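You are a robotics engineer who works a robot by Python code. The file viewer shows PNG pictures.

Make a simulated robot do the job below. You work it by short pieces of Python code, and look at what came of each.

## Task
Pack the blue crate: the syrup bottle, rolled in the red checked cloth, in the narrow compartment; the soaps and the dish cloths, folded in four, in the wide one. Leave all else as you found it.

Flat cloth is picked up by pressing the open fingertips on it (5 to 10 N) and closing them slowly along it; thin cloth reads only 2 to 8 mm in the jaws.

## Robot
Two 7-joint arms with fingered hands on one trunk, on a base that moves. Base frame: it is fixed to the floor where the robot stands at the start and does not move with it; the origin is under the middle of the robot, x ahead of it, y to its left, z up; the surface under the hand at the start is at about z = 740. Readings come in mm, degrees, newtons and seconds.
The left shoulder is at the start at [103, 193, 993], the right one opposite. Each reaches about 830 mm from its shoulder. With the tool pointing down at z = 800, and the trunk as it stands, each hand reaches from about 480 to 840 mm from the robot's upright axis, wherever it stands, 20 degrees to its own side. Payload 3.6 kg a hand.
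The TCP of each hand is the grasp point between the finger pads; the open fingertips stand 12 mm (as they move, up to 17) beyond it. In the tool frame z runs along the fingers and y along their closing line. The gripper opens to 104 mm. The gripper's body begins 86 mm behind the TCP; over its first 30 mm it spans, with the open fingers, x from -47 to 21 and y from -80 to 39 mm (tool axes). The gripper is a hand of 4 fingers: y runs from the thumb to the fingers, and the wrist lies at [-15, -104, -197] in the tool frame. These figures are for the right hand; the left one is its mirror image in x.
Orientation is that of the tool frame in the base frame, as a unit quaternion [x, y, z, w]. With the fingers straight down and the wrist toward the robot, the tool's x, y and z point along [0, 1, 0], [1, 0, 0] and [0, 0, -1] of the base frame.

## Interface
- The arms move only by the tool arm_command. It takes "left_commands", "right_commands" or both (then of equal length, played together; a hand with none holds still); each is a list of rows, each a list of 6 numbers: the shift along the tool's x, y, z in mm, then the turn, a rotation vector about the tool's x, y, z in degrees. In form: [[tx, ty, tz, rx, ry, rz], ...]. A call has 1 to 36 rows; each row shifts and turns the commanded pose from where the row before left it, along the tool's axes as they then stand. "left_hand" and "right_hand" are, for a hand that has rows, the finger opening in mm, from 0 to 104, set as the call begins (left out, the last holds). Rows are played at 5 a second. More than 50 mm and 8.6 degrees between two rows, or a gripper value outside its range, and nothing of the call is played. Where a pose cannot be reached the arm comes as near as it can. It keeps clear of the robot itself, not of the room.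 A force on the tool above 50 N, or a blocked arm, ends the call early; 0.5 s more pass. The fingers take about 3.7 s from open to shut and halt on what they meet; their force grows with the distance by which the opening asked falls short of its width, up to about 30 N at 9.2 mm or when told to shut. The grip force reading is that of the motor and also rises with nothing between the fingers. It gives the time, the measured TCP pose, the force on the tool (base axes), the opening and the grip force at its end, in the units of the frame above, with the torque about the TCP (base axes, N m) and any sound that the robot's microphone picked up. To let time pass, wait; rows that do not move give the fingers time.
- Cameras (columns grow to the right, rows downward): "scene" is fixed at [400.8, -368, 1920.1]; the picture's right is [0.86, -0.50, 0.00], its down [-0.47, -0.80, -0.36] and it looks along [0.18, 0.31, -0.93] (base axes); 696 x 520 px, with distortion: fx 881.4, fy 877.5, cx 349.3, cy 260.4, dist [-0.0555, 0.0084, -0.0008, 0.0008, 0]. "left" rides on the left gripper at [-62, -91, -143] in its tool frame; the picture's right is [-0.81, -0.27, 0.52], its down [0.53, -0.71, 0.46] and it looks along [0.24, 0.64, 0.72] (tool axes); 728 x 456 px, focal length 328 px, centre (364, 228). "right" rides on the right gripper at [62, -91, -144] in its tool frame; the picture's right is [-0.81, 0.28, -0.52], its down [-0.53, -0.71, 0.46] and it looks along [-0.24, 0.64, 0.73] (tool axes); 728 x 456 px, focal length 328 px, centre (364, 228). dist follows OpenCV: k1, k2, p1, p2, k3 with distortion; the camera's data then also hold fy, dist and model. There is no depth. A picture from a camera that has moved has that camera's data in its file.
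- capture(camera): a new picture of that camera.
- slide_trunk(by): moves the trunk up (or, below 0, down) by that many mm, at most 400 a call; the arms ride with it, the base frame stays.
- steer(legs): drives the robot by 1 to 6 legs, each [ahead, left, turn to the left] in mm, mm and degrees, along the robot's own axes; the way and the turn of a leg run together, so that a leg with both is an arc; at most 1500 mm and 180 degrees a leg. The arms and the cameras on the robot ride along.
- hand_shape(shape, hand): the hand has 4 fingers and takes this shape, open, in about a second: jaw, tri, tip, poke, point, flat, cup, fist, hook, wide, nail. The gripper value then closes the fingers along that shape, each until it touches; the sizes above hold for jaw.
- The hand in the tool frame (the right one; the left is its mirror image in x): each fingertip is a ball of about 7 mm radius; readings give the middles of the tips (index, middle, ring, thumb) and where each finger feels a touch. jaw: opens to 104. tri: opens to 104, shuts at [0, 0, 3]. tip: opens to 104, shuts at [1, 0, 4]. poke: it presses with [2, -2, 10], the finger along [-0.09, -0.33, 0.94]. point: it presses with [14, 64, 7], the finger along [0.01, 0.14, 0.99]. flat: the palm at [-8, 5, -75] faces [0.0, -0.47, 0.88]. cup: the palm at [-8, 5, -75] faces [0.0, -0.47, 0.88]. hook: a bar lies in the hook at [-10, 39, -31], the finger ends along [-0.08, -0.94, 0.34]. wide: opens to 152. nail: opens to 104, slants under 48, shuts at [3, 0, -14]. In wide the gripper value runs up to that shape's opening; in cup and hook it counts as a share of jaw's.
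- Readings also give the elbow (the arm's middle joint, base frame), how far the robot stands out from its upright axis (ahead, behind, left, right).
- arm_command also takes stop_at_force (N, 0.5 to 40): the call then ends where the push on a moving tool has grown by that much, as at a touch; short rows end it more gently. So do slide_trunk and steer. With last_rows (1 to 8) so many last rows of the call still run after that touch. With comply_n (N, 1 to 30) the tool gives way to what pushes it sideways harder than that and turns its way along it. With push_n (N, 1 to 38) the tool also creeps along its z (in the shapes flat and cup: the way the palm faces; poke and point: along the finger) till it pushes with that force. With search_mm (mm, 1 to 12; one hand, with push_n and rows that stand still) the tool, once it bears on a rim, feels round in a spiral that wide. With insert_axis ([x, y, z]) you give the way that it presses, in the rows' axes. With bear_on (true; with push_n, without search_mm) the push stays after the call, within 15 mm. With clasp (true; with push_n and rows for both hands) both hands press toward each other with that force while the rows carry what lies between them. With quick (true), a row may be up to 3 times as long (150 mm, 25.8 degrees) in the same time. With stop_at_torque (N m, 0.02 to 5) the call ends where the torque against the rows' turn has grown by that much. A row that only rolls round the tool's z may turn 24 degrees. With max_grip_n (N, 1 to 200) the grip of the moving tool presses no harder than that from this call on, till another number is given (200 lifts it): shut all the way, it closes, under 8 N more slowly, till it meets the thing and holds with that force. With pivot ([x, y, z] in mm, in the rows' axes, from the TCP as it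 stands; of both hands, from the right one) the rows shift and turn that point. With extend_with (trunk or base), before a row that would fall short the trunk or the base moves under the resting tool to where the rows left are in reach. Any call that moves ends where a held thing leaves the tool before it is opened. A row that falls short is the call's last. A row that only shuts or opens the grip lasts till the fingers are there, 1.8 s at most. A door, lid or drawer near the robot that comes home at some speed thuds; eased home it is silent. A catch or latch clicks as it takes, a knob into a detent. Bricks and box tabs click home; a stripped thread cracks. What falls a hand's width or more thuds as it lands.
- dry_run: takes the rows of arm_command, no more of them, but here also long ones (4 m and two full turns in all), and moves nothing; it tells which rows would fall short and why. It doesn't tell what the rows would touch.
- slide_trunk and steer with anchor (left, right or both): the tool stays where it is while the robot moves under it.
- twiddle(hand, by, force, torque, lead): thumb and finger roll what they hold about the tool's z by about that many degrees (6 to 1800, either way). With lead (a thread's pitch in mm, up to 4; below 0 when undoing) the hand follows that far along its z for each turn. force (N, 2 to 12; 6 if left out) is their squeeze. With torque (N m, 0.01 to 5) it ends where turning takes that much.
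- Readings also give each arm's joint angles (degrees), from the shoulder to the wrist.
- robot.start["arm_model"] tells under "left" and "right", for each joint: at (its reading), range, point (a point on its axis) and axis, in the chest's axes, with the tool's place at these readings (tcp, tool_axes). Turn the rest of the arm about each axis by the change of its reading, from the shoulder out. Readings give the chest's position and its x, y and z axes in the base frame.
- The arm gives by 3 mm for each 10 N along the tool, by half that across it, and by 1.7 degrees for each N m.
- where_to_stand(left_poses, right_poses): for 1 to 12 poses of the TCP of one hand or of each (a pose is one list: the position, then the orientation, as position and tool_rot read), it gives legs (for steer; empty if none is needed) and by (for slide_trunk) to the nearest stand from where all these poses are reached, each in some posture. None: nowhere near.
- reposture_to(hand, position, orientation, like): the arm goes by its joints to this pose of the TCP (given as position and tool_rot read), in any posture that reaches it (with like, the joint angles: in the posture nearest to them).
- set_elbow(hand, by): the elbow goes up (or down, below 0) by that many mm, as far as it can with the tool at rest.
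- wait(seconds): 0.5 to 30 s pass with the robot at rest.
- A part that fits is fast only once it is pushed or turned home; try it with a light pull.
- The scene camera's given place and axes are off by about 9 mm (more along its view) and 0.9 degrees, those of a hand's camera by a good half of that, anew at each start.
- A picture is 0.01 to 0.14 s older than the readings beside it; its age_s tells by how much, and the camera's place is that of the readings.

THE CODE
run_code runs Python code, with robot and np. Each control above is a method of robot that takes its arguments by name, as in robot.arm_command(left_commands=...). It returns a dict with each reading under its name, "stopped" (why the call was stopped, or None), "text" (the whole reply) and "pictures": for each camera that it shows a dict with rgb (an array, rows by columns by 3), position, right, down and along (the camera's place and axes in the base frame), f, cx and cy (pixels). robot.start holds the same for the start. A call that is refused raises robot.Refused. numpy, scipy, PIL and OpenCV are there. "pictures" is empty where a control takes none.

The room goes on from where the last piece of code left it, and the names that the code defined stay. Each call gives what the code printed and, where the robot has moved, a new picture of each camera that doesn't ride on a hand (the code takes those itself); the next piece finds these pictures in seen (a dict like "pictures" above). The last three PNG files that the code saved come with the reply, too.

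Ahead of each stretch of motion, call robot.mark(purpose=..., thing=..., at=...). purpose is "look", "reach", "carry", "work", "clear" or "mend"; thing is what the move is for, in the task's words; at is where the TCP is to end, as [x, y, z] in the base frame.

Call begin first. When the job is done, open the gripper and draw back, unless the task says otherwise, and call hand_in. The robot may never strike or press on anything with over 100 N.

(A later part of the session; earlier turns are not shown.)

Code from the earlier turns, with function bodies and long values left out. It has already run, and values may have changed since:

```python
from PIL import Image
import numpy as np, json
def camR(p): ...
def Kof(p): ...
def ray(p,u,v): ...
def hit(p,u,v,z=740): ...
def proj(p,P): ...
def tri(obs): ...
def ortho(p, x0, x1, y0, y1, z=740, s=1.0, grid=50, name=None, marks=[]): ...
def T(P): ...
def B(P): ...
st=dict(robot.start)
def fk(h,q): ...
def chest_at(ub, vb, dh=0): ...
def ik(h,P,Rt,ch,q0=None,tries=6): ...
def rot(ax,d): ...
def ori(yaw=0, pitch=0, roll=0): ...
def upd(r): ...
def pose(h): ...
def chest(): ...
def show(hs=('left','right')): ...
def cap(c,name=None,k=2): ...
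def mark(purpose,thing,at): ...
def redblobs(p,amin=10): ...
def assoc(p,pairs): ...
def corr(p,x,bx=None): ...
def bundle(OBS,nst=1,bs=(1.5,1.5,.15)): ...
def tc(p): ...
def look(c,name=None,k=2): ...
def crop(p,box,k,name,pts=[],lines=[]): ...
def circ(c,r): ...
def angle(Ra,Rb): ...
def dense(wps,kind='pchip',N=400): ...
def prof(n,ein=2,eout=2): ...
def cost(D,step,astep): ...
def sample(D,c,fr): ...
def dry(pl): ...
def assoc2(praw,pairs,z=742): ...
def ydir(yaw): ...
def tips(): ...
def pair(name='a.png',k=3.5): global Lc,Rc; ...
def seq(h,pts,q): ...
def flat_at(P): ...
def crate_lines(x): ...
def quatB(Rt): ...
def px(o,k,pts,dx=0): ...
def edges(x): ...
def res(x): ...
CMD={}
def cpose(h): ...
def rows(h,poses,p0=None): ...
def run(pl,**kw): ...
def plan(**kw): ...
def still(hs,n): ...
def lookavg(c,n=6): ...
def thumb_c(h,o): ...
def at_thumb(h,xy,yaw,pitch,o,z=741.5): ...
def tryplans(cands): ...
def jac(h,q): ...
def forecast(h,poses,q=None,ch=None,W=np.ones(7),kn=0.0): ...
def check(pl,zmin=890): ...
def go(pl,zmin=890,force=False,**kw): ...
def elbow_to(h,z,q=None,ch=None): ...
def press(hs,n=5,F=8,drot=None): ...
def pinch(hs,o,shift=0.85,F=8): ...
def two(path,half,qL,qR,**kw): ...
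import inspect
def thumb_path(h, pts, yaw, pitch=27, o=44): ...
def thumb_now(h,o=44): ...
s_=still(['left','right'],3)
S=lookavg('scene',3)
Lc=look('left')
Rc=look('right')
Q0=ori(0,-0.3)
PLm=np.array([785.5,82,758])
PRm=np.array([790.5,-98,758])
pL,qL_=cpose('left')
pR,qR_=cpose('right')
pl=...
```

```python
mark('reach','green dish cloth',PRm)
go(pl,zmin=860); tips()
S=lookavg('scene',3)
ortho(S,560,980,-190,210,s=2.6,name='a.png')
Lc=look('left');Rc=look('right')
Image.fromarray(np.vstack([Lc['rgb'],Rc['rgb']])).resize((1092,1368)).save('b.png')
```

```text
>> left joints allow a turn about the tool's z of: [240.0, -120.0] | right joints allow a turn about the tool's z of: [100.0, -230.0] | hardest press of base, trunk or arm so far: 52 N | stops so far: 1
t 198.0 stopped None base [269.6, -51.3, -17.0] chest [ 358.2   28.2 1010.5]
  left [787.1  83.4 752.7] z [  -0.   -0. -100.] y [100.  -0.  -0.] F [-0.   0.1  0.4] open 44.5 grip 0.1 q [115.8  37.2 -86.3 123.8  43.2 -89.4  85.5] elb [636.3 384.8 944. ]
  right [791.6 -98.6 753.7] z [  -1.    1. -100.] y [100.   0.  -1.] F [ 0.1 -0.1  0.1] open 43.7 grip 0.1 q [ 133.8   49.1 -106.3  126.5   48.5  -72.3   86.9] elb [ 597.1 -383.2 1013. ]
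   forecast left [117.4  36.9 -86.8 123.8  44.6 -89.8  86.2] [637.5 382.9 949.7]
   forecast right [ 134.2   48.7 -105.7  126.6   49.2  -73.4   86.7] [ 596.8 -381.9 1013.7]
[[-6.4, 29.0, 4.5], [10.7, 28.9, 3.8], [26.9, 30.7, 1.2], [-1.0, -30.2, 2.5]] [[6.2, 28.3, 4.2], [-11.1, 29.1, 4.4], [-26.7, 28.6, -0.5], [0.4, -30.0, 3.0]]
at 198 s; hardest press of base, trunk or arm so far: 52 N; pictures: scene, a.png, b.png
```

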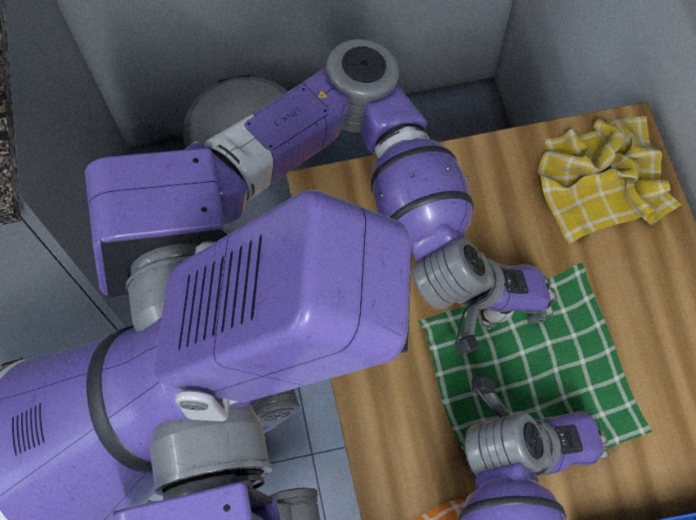

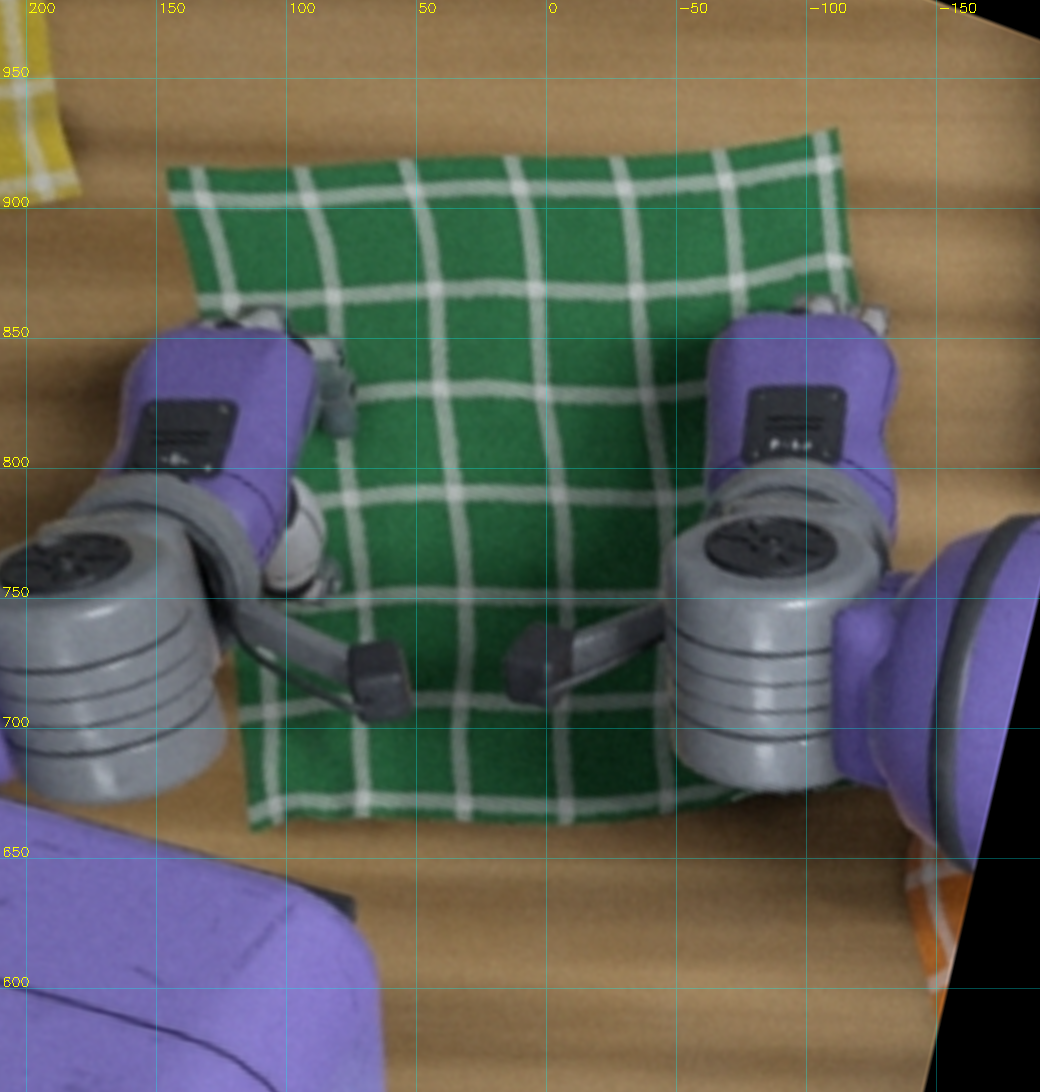

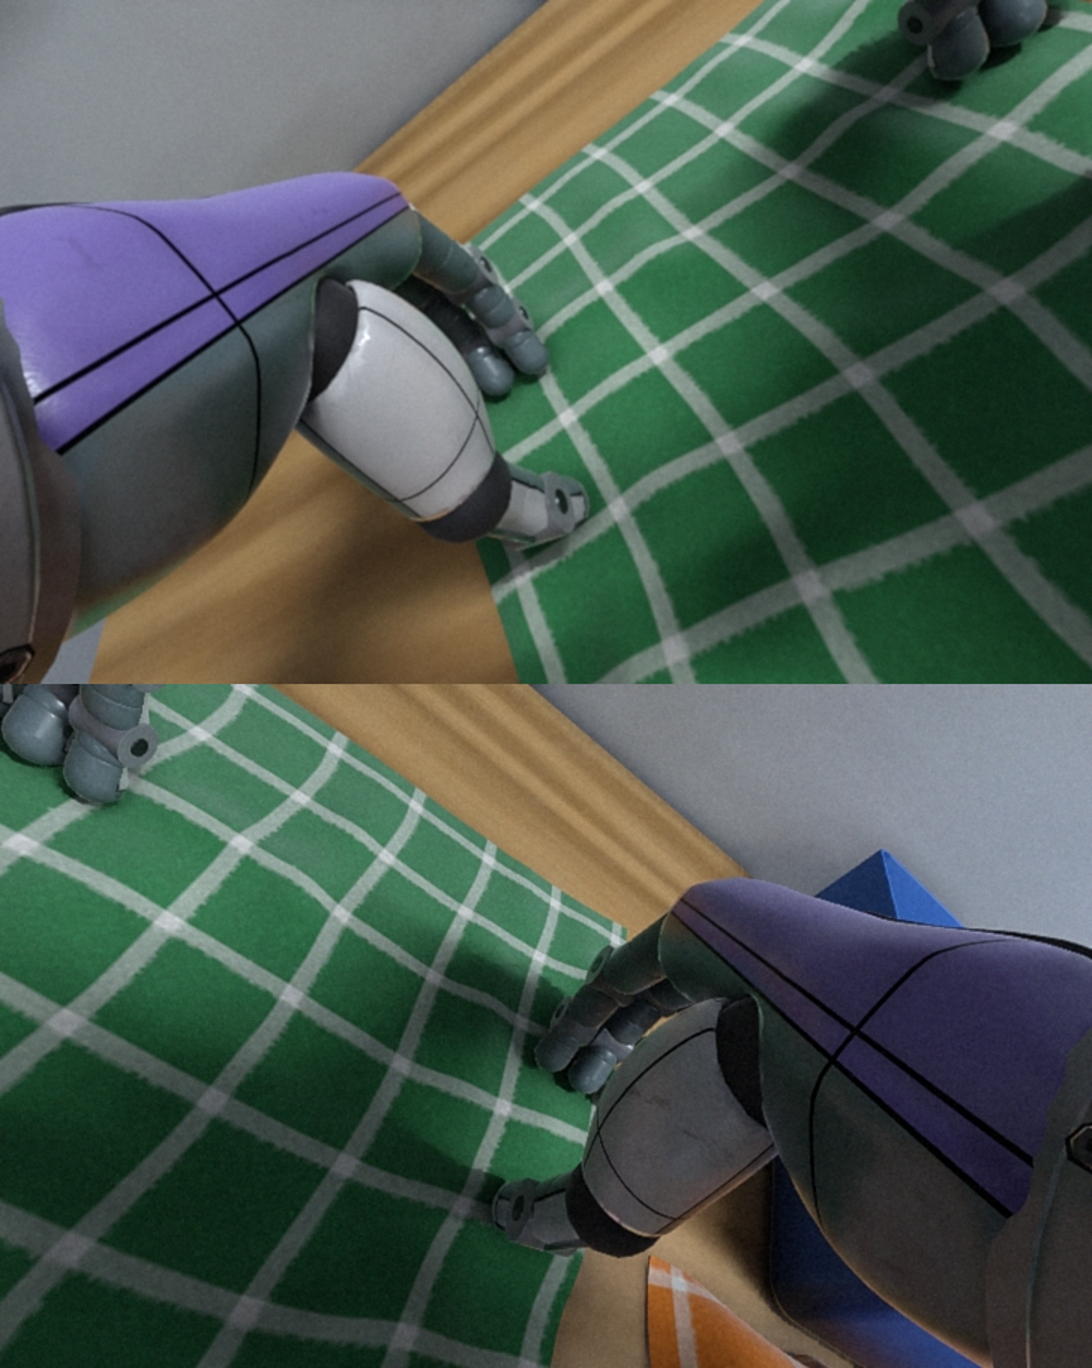

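```python
def contacts(h):
    P,Q=pose(h); t=np.array(st[h+'_fingertips']); return [P+Q@x for x in t]
mk=contacts('left')+contacts('right')
print(np.round(mk,1))
Image.fromarray(np.hstack([ortho(Lc,650,950,-150,160,z=741.5,s=2.5,marks=mk),ortho(Rc,650,950,-150,160,z=741.5,s=2.5,marks=mk)])).save('a.png')
```

```text
[[ 816.1   76.8  748.1]
 [ 816.    93.9  748.8]
 [ 817.9  110.1  751.3]
 [ 756.9   82.5  750.3]
 [ 819.9  -92.2  749.4]
 [ 820.7 -109.5  749. ]
 [ 820.3 -125.2  753.8]
 [ 761.6  -98.2  750.9]]
at 198 s; hardest press of base, trunk or arm so far: 52 N; pictures: a.png
```

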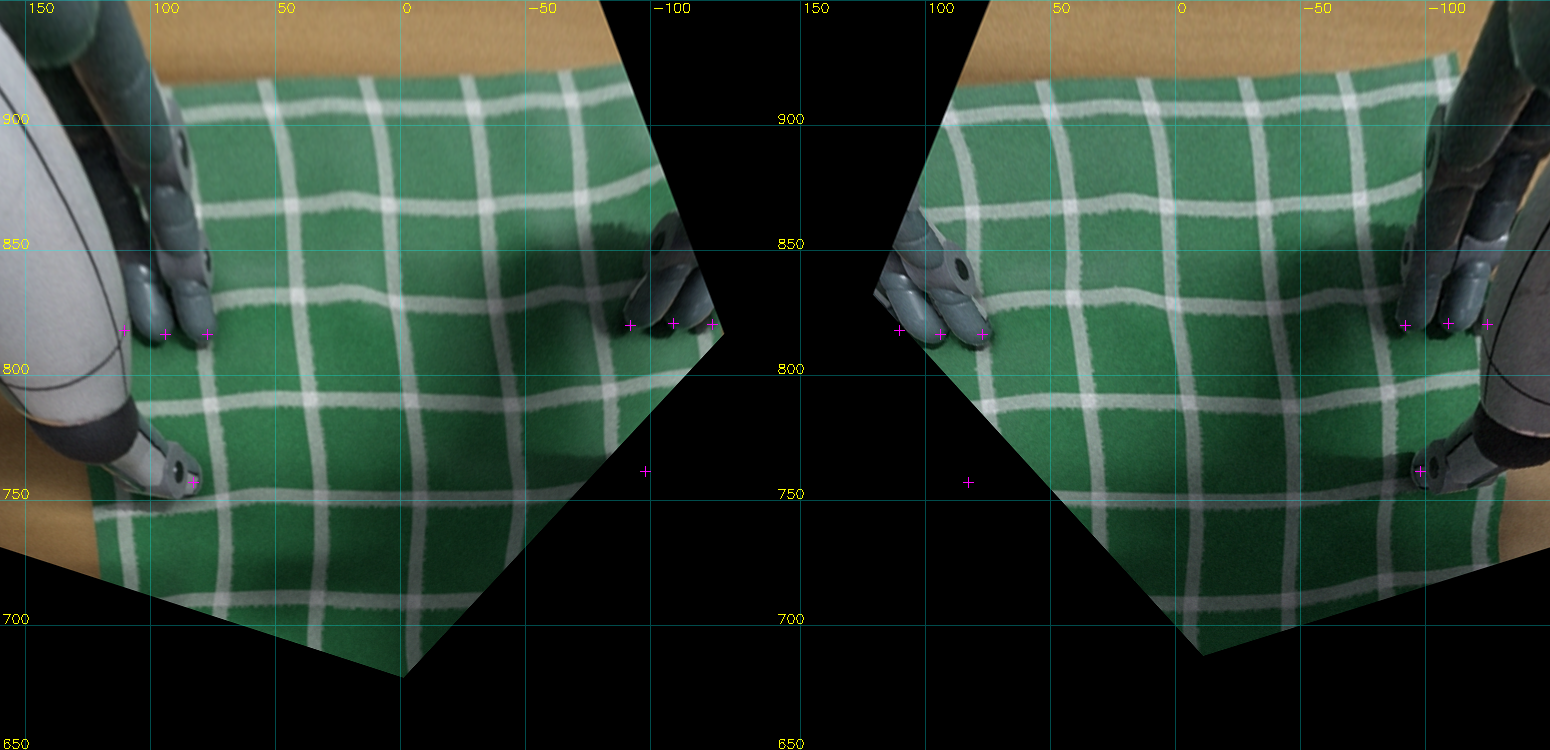

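```python
mark('reach','green dish cloth',[799,-93,752])
r=upd(robot.arm_command(left_commands=[[1,1.5,-3,0,0,0],[1,1.5,0,0,0,0]],right_commands=[[2,3,-3,0,0,0],[3,4.5,0,0,0,0]])); CMD.clear()
mark('work','green dish cloth',[799,-93,752])
press(['left','right'],n=5,F=8)
print(np.round(contacts('left')+contacts('right'),1)); print(st.get('left_touch'),st.get('right_touch'))
```

```text
t 200.3 stopped None base [269.6, -51.3, -17.0] chest [ 357.2   28.2 1010.6]
  left [790.1  85.1 752.7] z [   0.   -0. -100.] y [100.  -0.   0.] F [0.2 0.6 7.5] open 42.9 grip 0.1 q [115.6  37.5 -86.1 123.3  42.7 -88.8  84.9] elb [634.7 386.5 943. ]
  right [799.5 -93.  752.2] z [  -0.    1. -100.] y [100.   1.  -0.] F [-0.3 -1.2  7.9] open 44.5 grip 0.1 q [ 133.    47.5 -105.8  124.4   48.3  -71.9   86.5] elb [ 602.6 -377.3 1010. ]
[[ 819.1   78.6  748.3]
 [ 819.1   95.7  749. ]
 [ 821.   111.9  751.5]
 [ 759.9   84.3  750.1]
 [ 827.8  -86.6  747.9]
 [ 827.7 -103.5  747.3]
 [ 828.3 -119.5  752.4]
 [ 769.5  -92.8  749.3]]
[None, None, None, [-5.5, -33.3, 12.2]] [[11.1, 10.1, 12.0], None, None, None]
at 200 s; hardest press of base, trunk or arm so far: 52 N; pictures: scene
```

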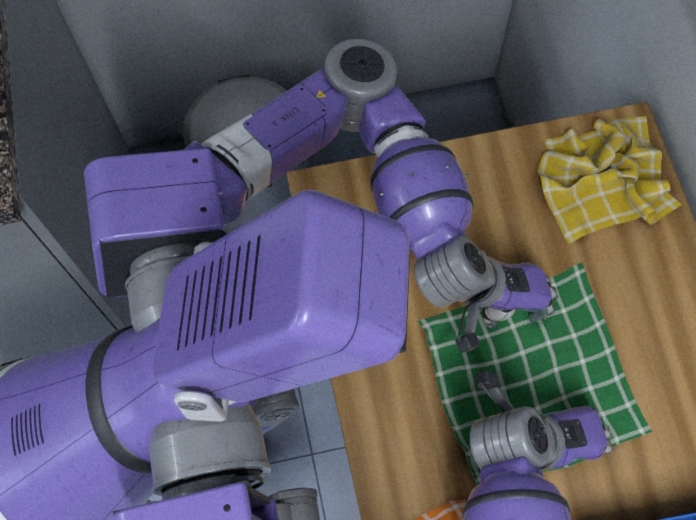

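```python
pinch(['left','right'],44,shift=0.0,F=8)
Lc=look('left');Rc=look('right')
Image.fromarray(np.vstack([Lc['rgb'],Rc['rgb']])).resize((1092,1368)).save('b.png')
S=lookavg('scene',2)
ortho(S,560,980,-190,210,s=2.6,name='a.png');
```

```text
t 204.6 stopped None base [269.6, -51.3, -17.0] chest [ 357.1   28.3 1010.6]
  left [790.   84.9 752.8] z [   0.   -1. -100.] y [100.   0.   0.] F [-0.6  0.7  9.3] open 0.0 grip 29.9 q [115.4  37.4 -85.9 123.3  42.7 -89.1  85.3] elb [635.  385.5 942. ]
  right [798.8 -92.  752.3] z [   0.    1. -100.] y [100.   1.   0.] F [-0.   1.   7.5] open 0.0 grip 30.1 q [ 132.9   47.5 -105.6  124.6   48.1  -72.1   86.5] elb [ 602.6 -377.3 1010. ]
[[-7.3, 3.1, 4.1], [7.8, 3.1, 4.9], [26.5, -1.2, -0.1], [0.1, -8.2, 3.7]] [[7.1, 1.0, 4.1], [-9.9, 2.4, 3.3], [-27.2, 0.3, 1.2], [-1.2, -9.3, 2.8]]
at 205 s; hardest press of base, trunk or arm so far: 52 N; pictures: scene, b.png, a.png
```

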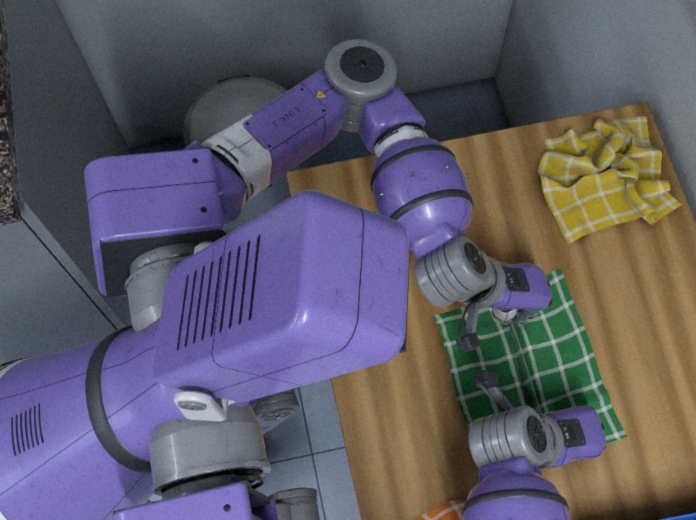

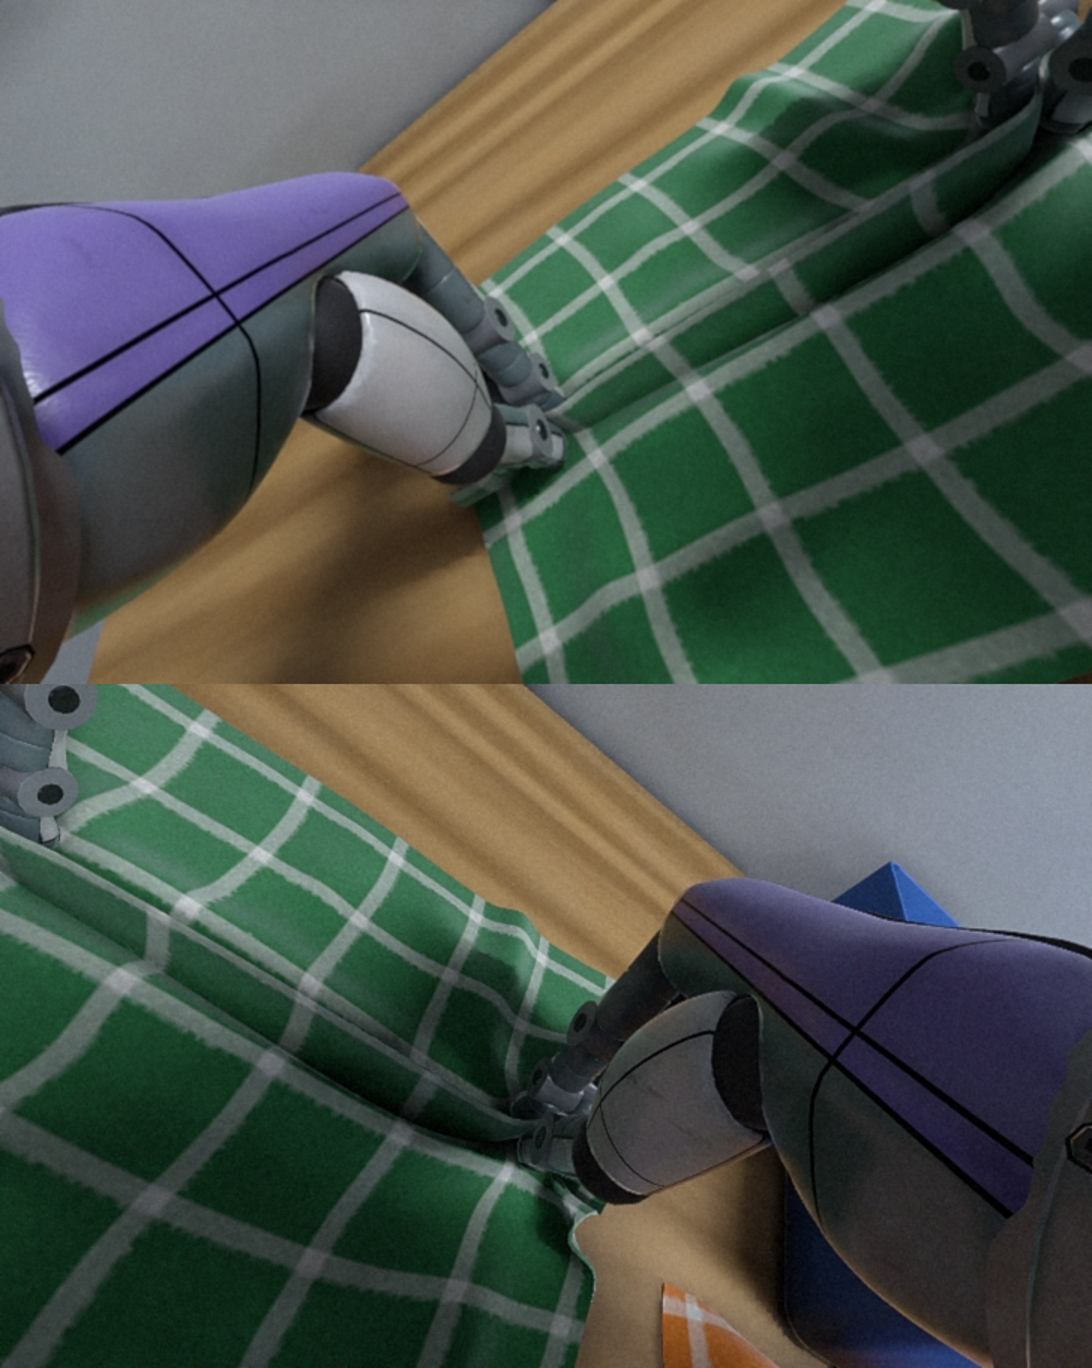

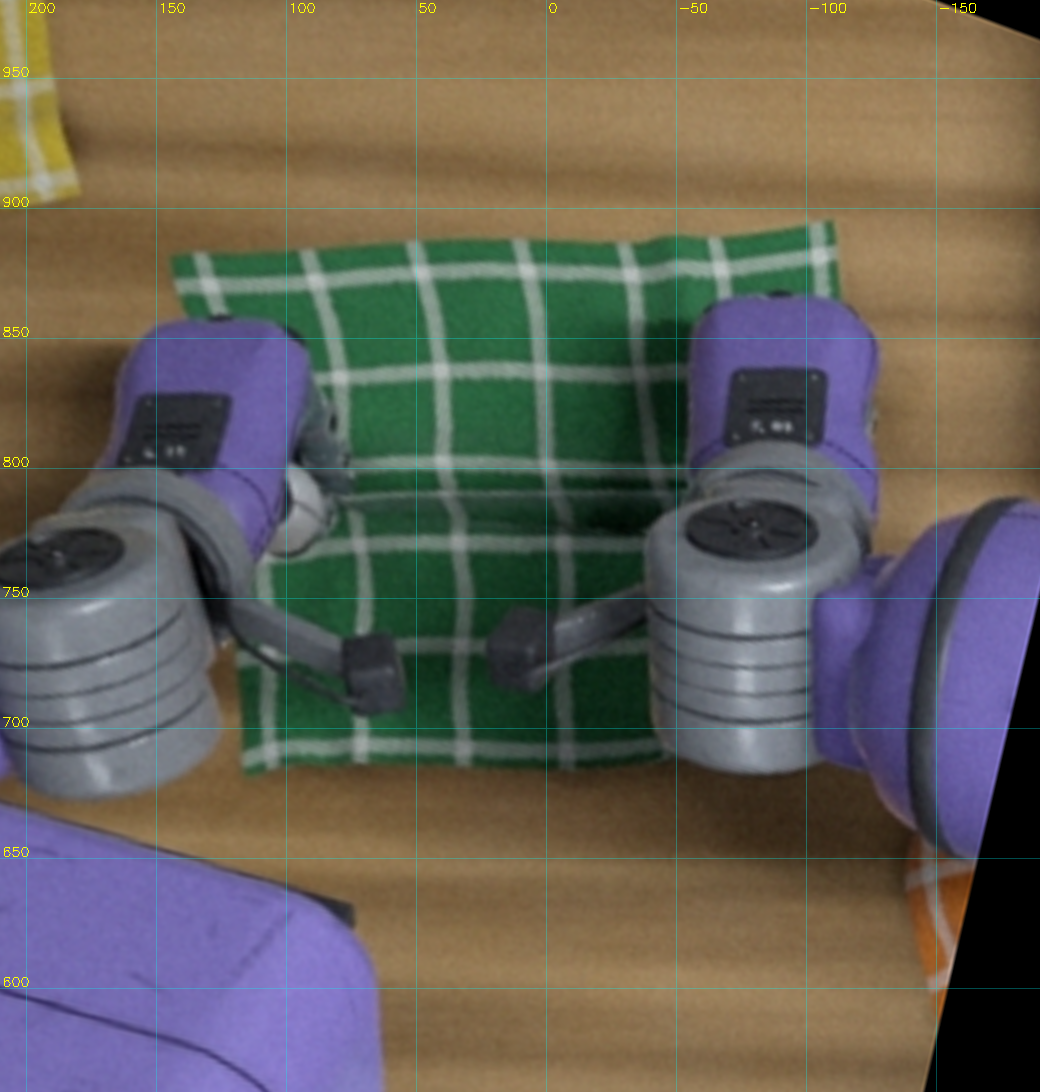

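```python
Qv=ori(0,0)
mark('work','green dish cloth',[795,-92,878])
pl=plan(left=[([790,85,800],Qv),([790,86,878],ori(0,-5))],right=[([798,-92,800],Qv),([793,-93,878],ori(0,-5))],step=30)
go(pl,zmin=860)
Lc=look('left');Rc=look('right')
Image.fromarray(np.vstack([Lc['rgb'],Rc['rgb']])).resize((1092,1368)).save('b.png')
S=lookavg('scene',2)
ortho(S,560,980,-190,210,s=2.6,name='a.png');
```

```text
>> left joints allow a turn about the tool's z of: [210.0, -130.0] | right joints allow a turn about the tool's z of: [140.0, -210.0] | hardest press of base, trunk or arm so far: 52 N | stops so far: 1
t 206.4 stopped None base [269.6, -51.3, -17.0] chest [ 358.5   28.3 1009. ]
  left [790.1  86.1 874.3] z [ -10.    0. -100.] y [100.  -0. -10.] F [ 0.1 -2.8 -0.1] open 0.0 grip 30.1 q [128.6  35.  -74.2 117.7  66.3 -98.8  77.4] elb [ 647.7  374.8 1007. ]
  right [793.4 -93.4 874.2] z [ -10.   -0. -100.] y [100.  -0. -10.] F [-0.2  2.3 -0.1] open 0.0 grip 30.2 q [147.2  46.9 -95.9 120.2  75.  -81.5  74.6] elb [ 594.2 -373.6 1070. ]
   forecast left [128.8  35.  -74.3 117.8  66.1 -98.8  77.7] [ 646.5  375.1 1009.9]
   forecast right [147.4  47.  -96.1 120.4  74.8 -81.2  74.7] [ 592.3 -373.9 1073.5]
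at 208 s; hardest press of base, trunk or arm so far: 52 N; pictures: scene, b.png, a.png
```

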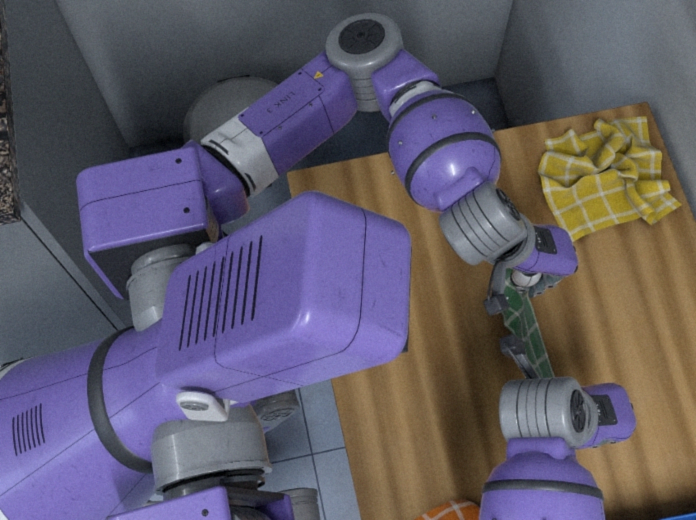

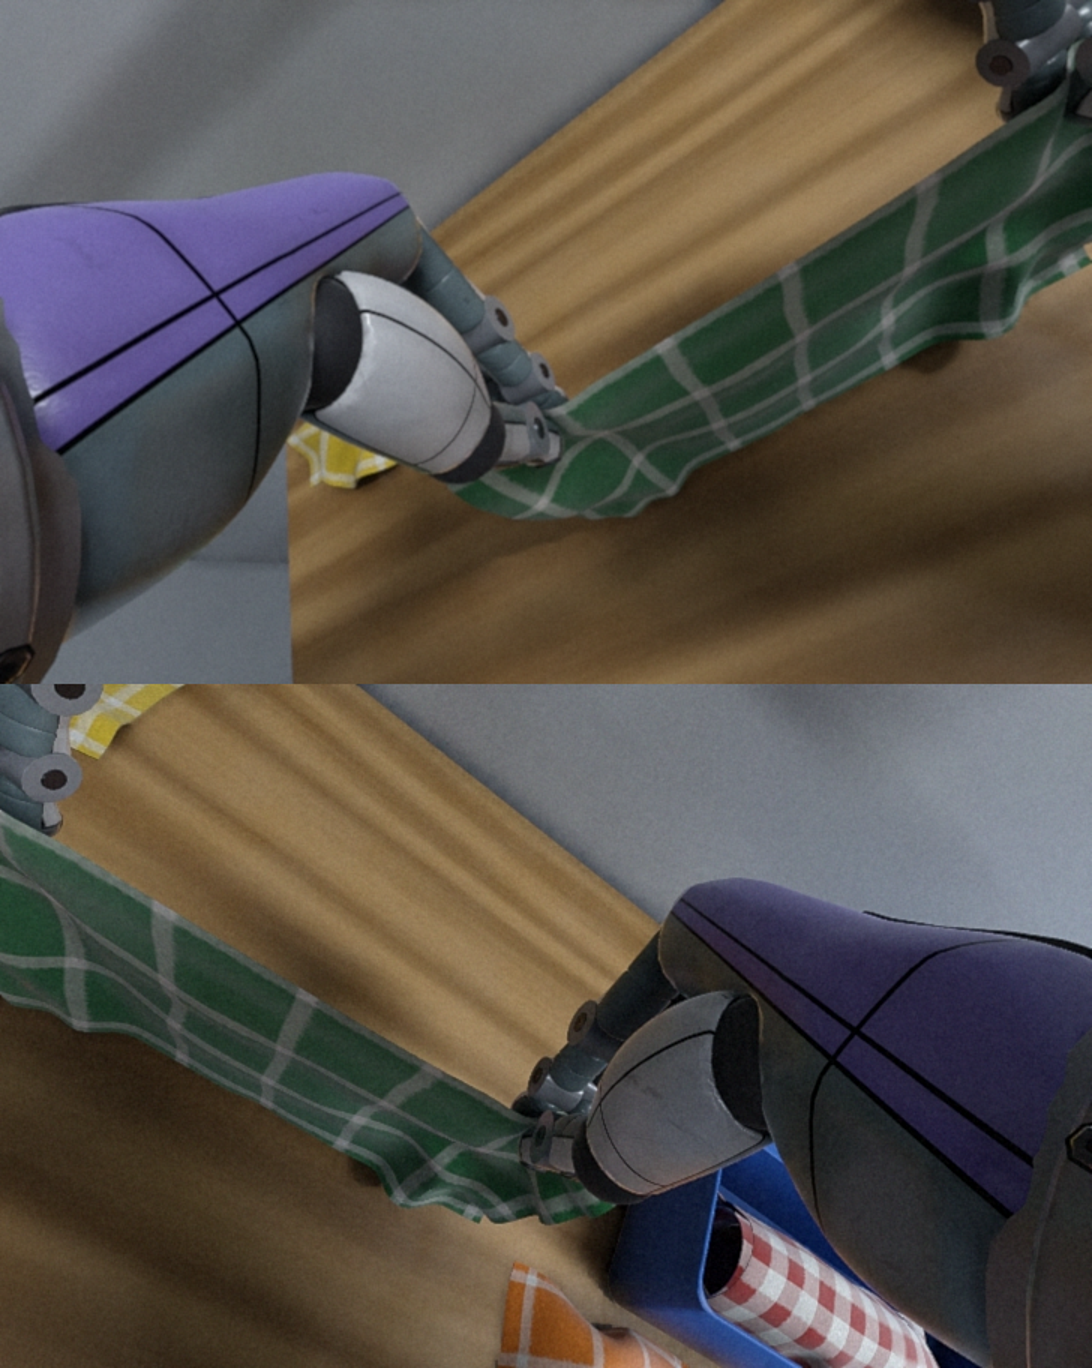

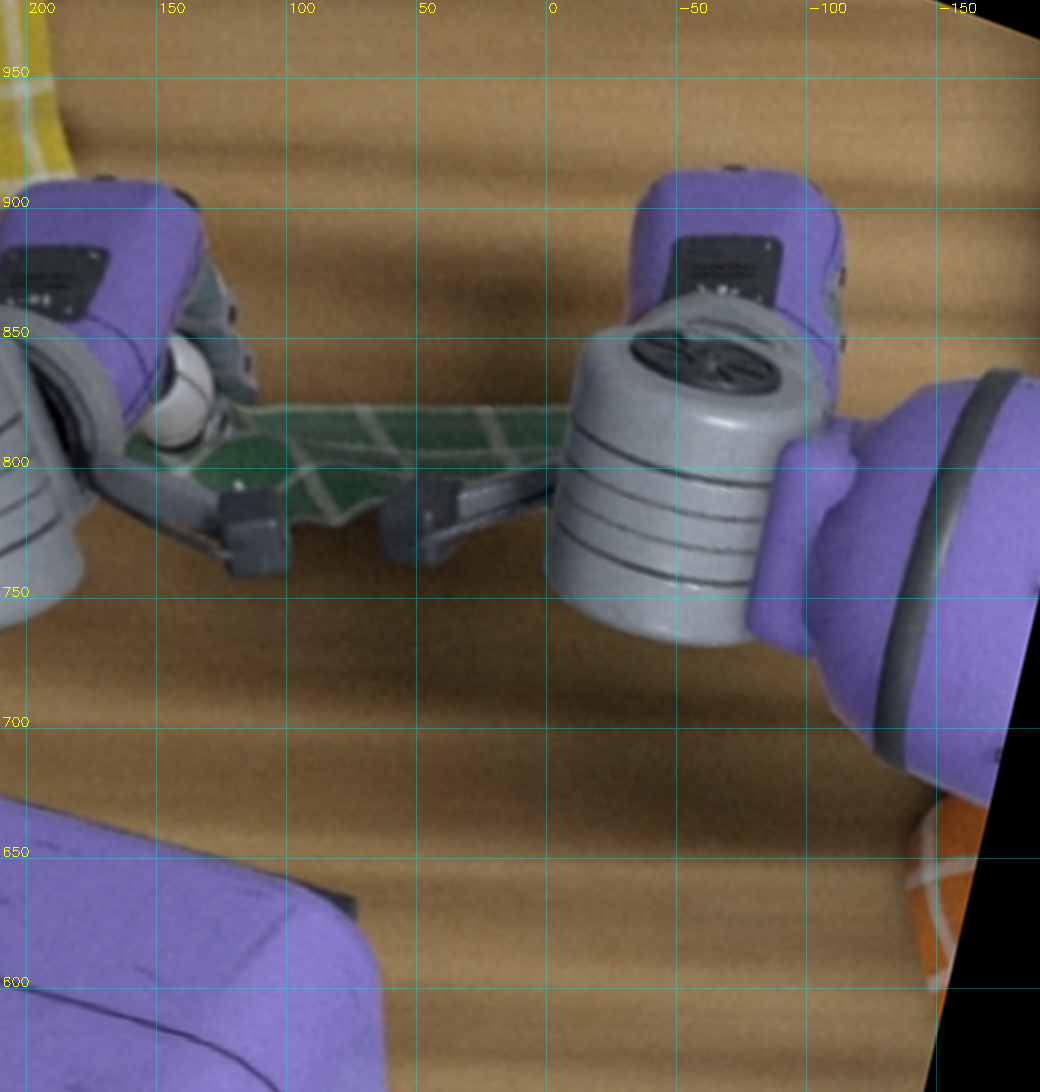

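```python
path=[(803,868,-7),(835,835,-13),(878,790,-20),(908,768,-25),(928,763,-25)]
pl=plan(left=[([u,85,z],ori(0,p)) for u,z,p in path],right=[([u+1,-92,z],ori(0,p)) for u,z,p in path],step=22)
mark('work','green dish cloth',pl['right'][-1][0])
go(pl,zmin=860)
Lc=look('left');Rc=look('right')
Image.fromarray(np.vstack([Lc['rgb'],Rc['rgb']])).resize((1092,1368)).save('b.png')
S=lookavg('scene',2)
ortho(S,660,1000,-190,210,s=2.8,name='a.png');
```

```text
>> left joints allow a turn about the tool's z of: [50.0, -50.0] | right joints allow a turn about the tool's z of: [50.0, -50.0] | hardest press of base, trunk or arm so far: 52 N | stops so far: 1
t 210.3 stopped None base [269.6, -51.3, -17.0] chest [ 358.3   28.2 1009.4]
  left [927.8  85.  757.9] z [-43.   0. -90.] y [ 90.  -1. -43.] F [ 0.2 -2.3  0.2] open 0.0 grip 29.7 q [120.5  14.4 -77.4  56.8  70.2 -85.9  41.1] elb [683.3 268.5 963. ]
  right [929.4 -93.3 757.7] z [-43.   0. -90.] y [ 90.   0. -43.] F [-0.2  1.5  0.4] open 0.0 grip 30.3 q [130.   22.4 -97.5  60.1  87.7 -75.5  38.2] elb [ 672.  -258.8 1003. ]
   forecast left [121.8  14.7 -79.   57.2  71.7 -85.6  41.9] [683.4 270.5 968.1]
   forecast right [131.   22.4 -98.4  60.6  88.5 -75.6  38.7] [ 671.9 -258.3 1007.9]
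at 210 s; hardest press of base, trunk or arm so far: 52 N; pictures: scene, b.png, a.png
```

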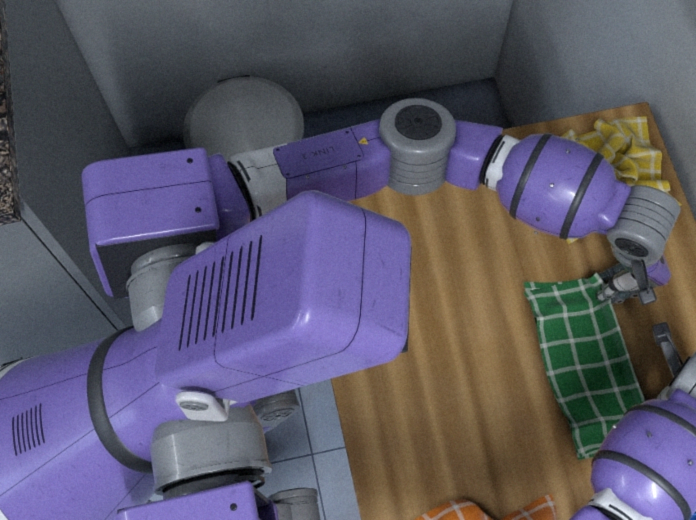

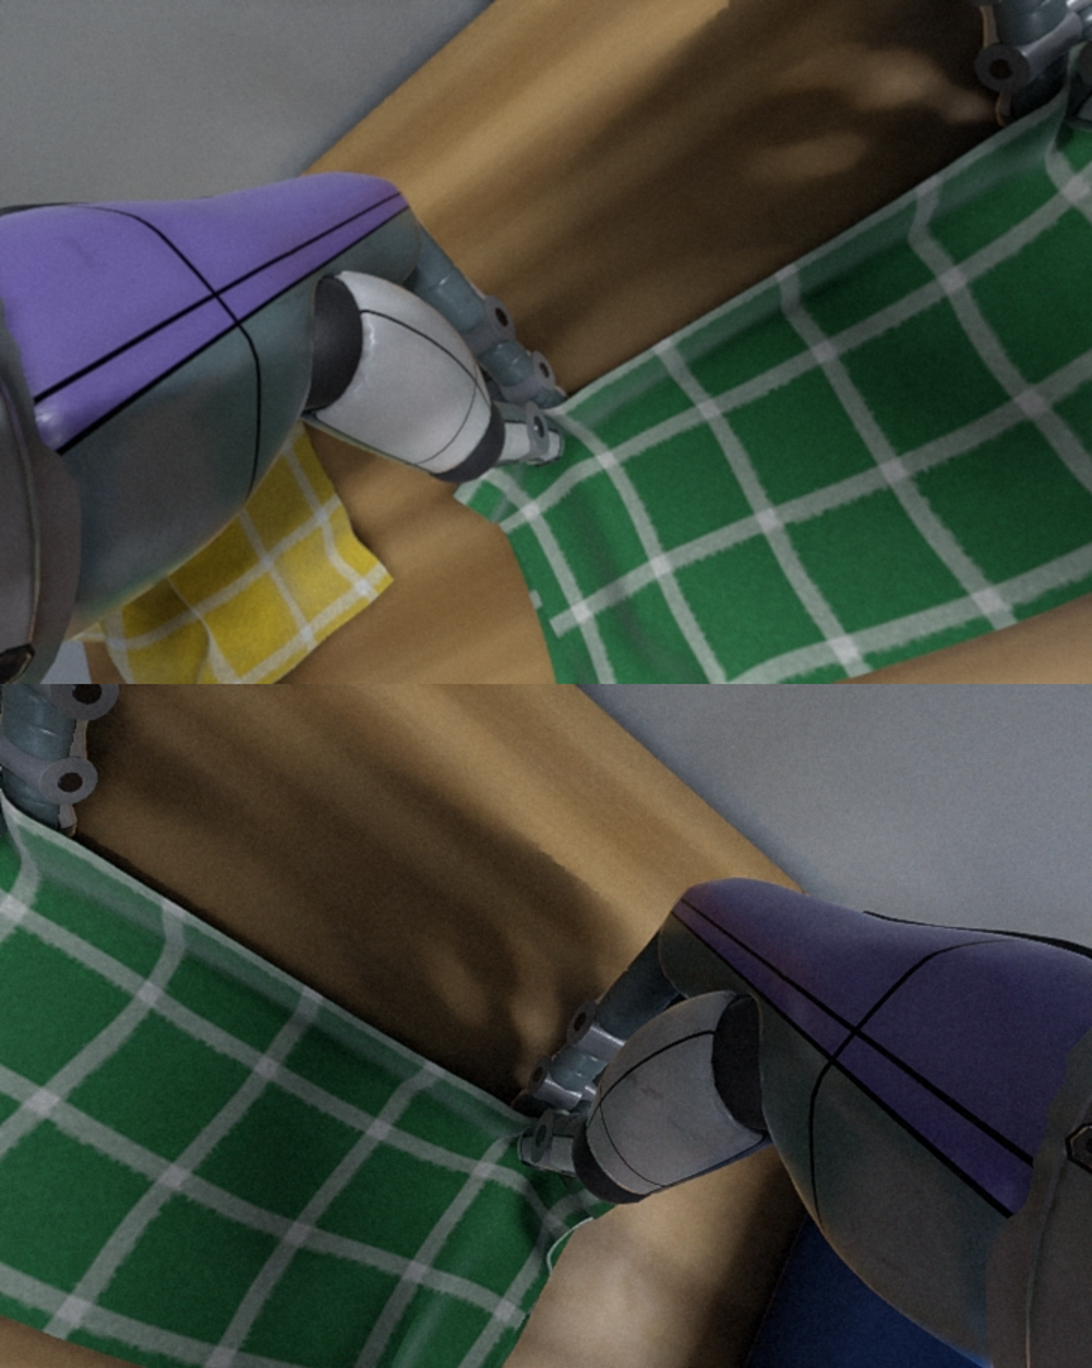

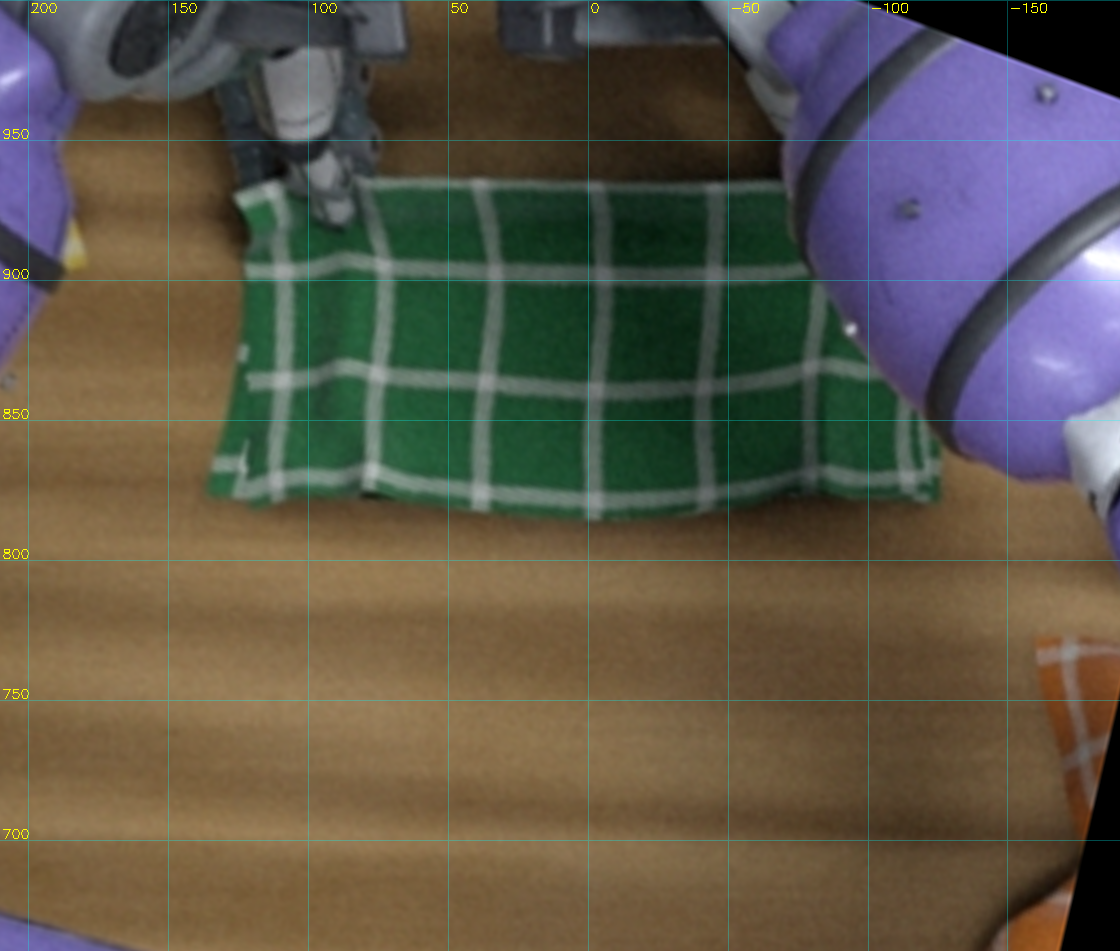

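```python
CMD.clear()
pl=plan(left=[([940,85,763],ori(0,-25)),([958,85,772],ori(0,-24)),([972,88,805],ori(-4,-15))],
        right=[([941,-93,763],ori(0,-25)),([959,-93,772],ori(0,-24)),([972,-96,805],ori(4,-15))],n=9,ein=4)
mark('clear','green dish cloth',pl['right'][-1][0])
go(pl,zmin=860,lh=44,rh=44)
Lc=look('left');Rc=look('right')
Image.fromarray(np.hstack([ortho(Lc,770,1000,-160,170,z=743,s=2.5),ortho(Rc,770,1000,-160,170,z=743,s=2.5)])).save('b.png')
S=lookavg('scene',2)
ortho(S,660,1000,-190,210,s=2.8,name='a.png');
```

```text
>> left joints allow a turn about the tool's z of: [50.0, -50.0] | right joints allow a turn about the tool's z of: [60.0, -50.0] | hardest press of base, trunk or arm so far: 52 N | stops so far: 1
t 212.6 stopped None base [269.6, -51.3, -17.0] chest [ 358.5   28.2 1009.3]
  left [972.6  88.  804.7] z [-26.   2. -97.] y [ 96.  -7. -26.] F [ 0.2 -0.4  0.1] open 45.4 grip 0.0 q [125.6  13.9 -78.3  54.   68.6 -79.7  36. ] elb [685.2 265.9 989. ]
  right [971.8 -96.3 804.7] z [-26.  -2. -97.] y [ 96.   7. -26.] F [-0.  -0.2  0.1] open 44.3 grip 0.1 q [134.3  22.1 -97.6  58.2  85.5 -70.   33.7] elb [ 671.5 -256.9 1026. ]
   forecast left [124.9  14.  -76.8  54.3  67.4 -80.3  35.8] [685.  266.6 986.4]
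   forecast right [133.7  22.1 -96.4  58.   84.8 -70.5  33.3] [ 671.2 -256.8 1023.4]
at 213 s; hardest press of base, trunk or arm so far: 52 N; pictures: scene, b.png, a.png
```

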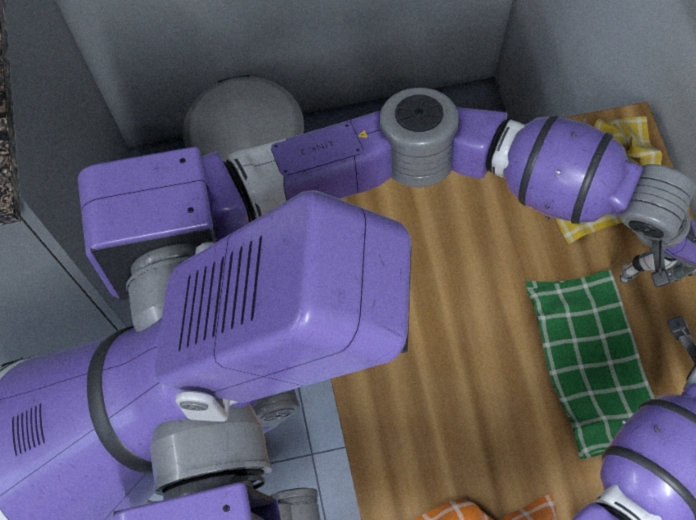

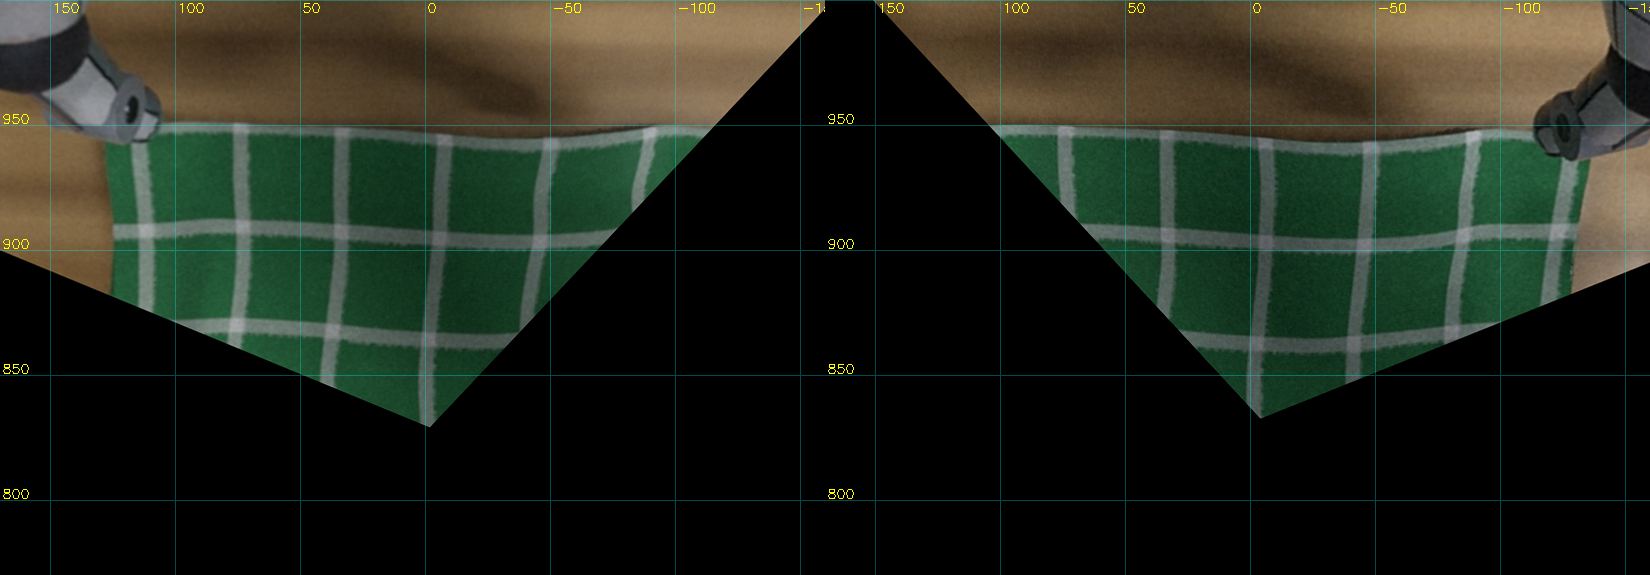

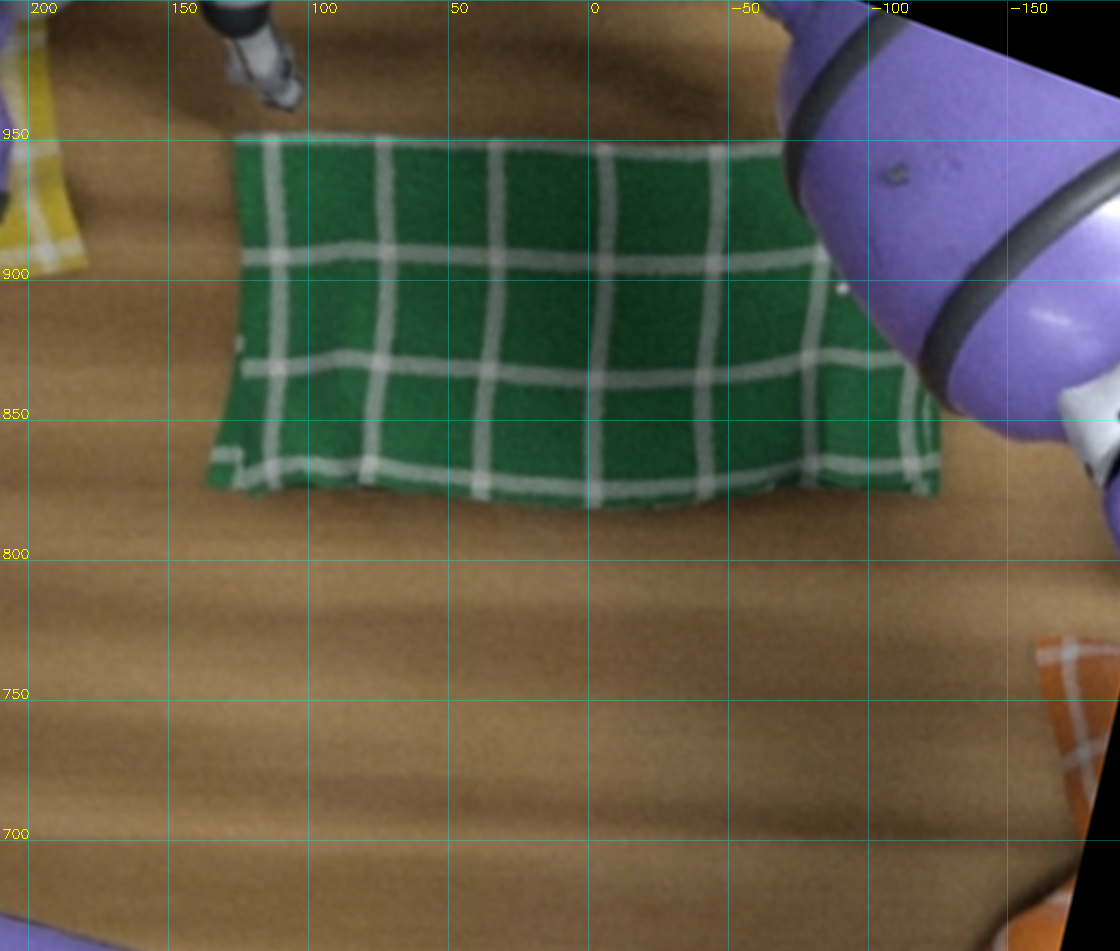

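```python
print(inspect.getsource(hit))
for px in [(490,79),(135,148),(300,116)]:
    print(px,[np.round(hit(S,px,z)) for z in (0,80)])
PR2=np.array([882,-2,761.]); QR2=ori(89,-0.3)
for yawL in (-90,-70,-50):
  PLh,QLh=at_thumb('left',(935,340),yawL,30,44,z=800)
  pl=plan(left=[([950,170,850],ori(yawL/3,0)),(PLh,QLh)],right=[([925,-55,815],ori(45,-6)),(PR2+[0,0,22],ori(86,0)),(PR2,QR2)],step=35,astep=8,eout=3)
  try: print(yawL,len(pl['left']),check(pl,860))
  except Exception as e: print(yawL,e)
```

```text
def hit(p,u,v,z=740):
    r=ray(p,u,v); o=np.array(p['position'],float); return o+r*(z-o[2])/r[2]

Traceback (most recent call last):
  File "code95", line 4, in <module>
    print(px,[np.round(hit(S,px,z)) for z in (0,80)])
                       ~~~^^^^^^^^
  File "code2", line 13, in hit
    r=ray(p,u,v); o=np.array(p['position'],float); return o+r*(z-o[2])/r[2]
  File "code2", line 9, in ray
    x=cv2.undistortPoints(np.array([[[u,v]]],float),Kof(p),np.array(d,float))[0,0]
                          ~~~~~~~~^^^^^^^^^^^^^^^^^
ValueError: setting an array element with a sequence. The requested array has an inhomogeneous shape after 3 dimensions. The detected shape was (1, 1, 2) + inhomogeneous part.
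at 213 s; hardest press of base, trunk or arm so far: 52 N; pictures: none, as the robot has not moved
```

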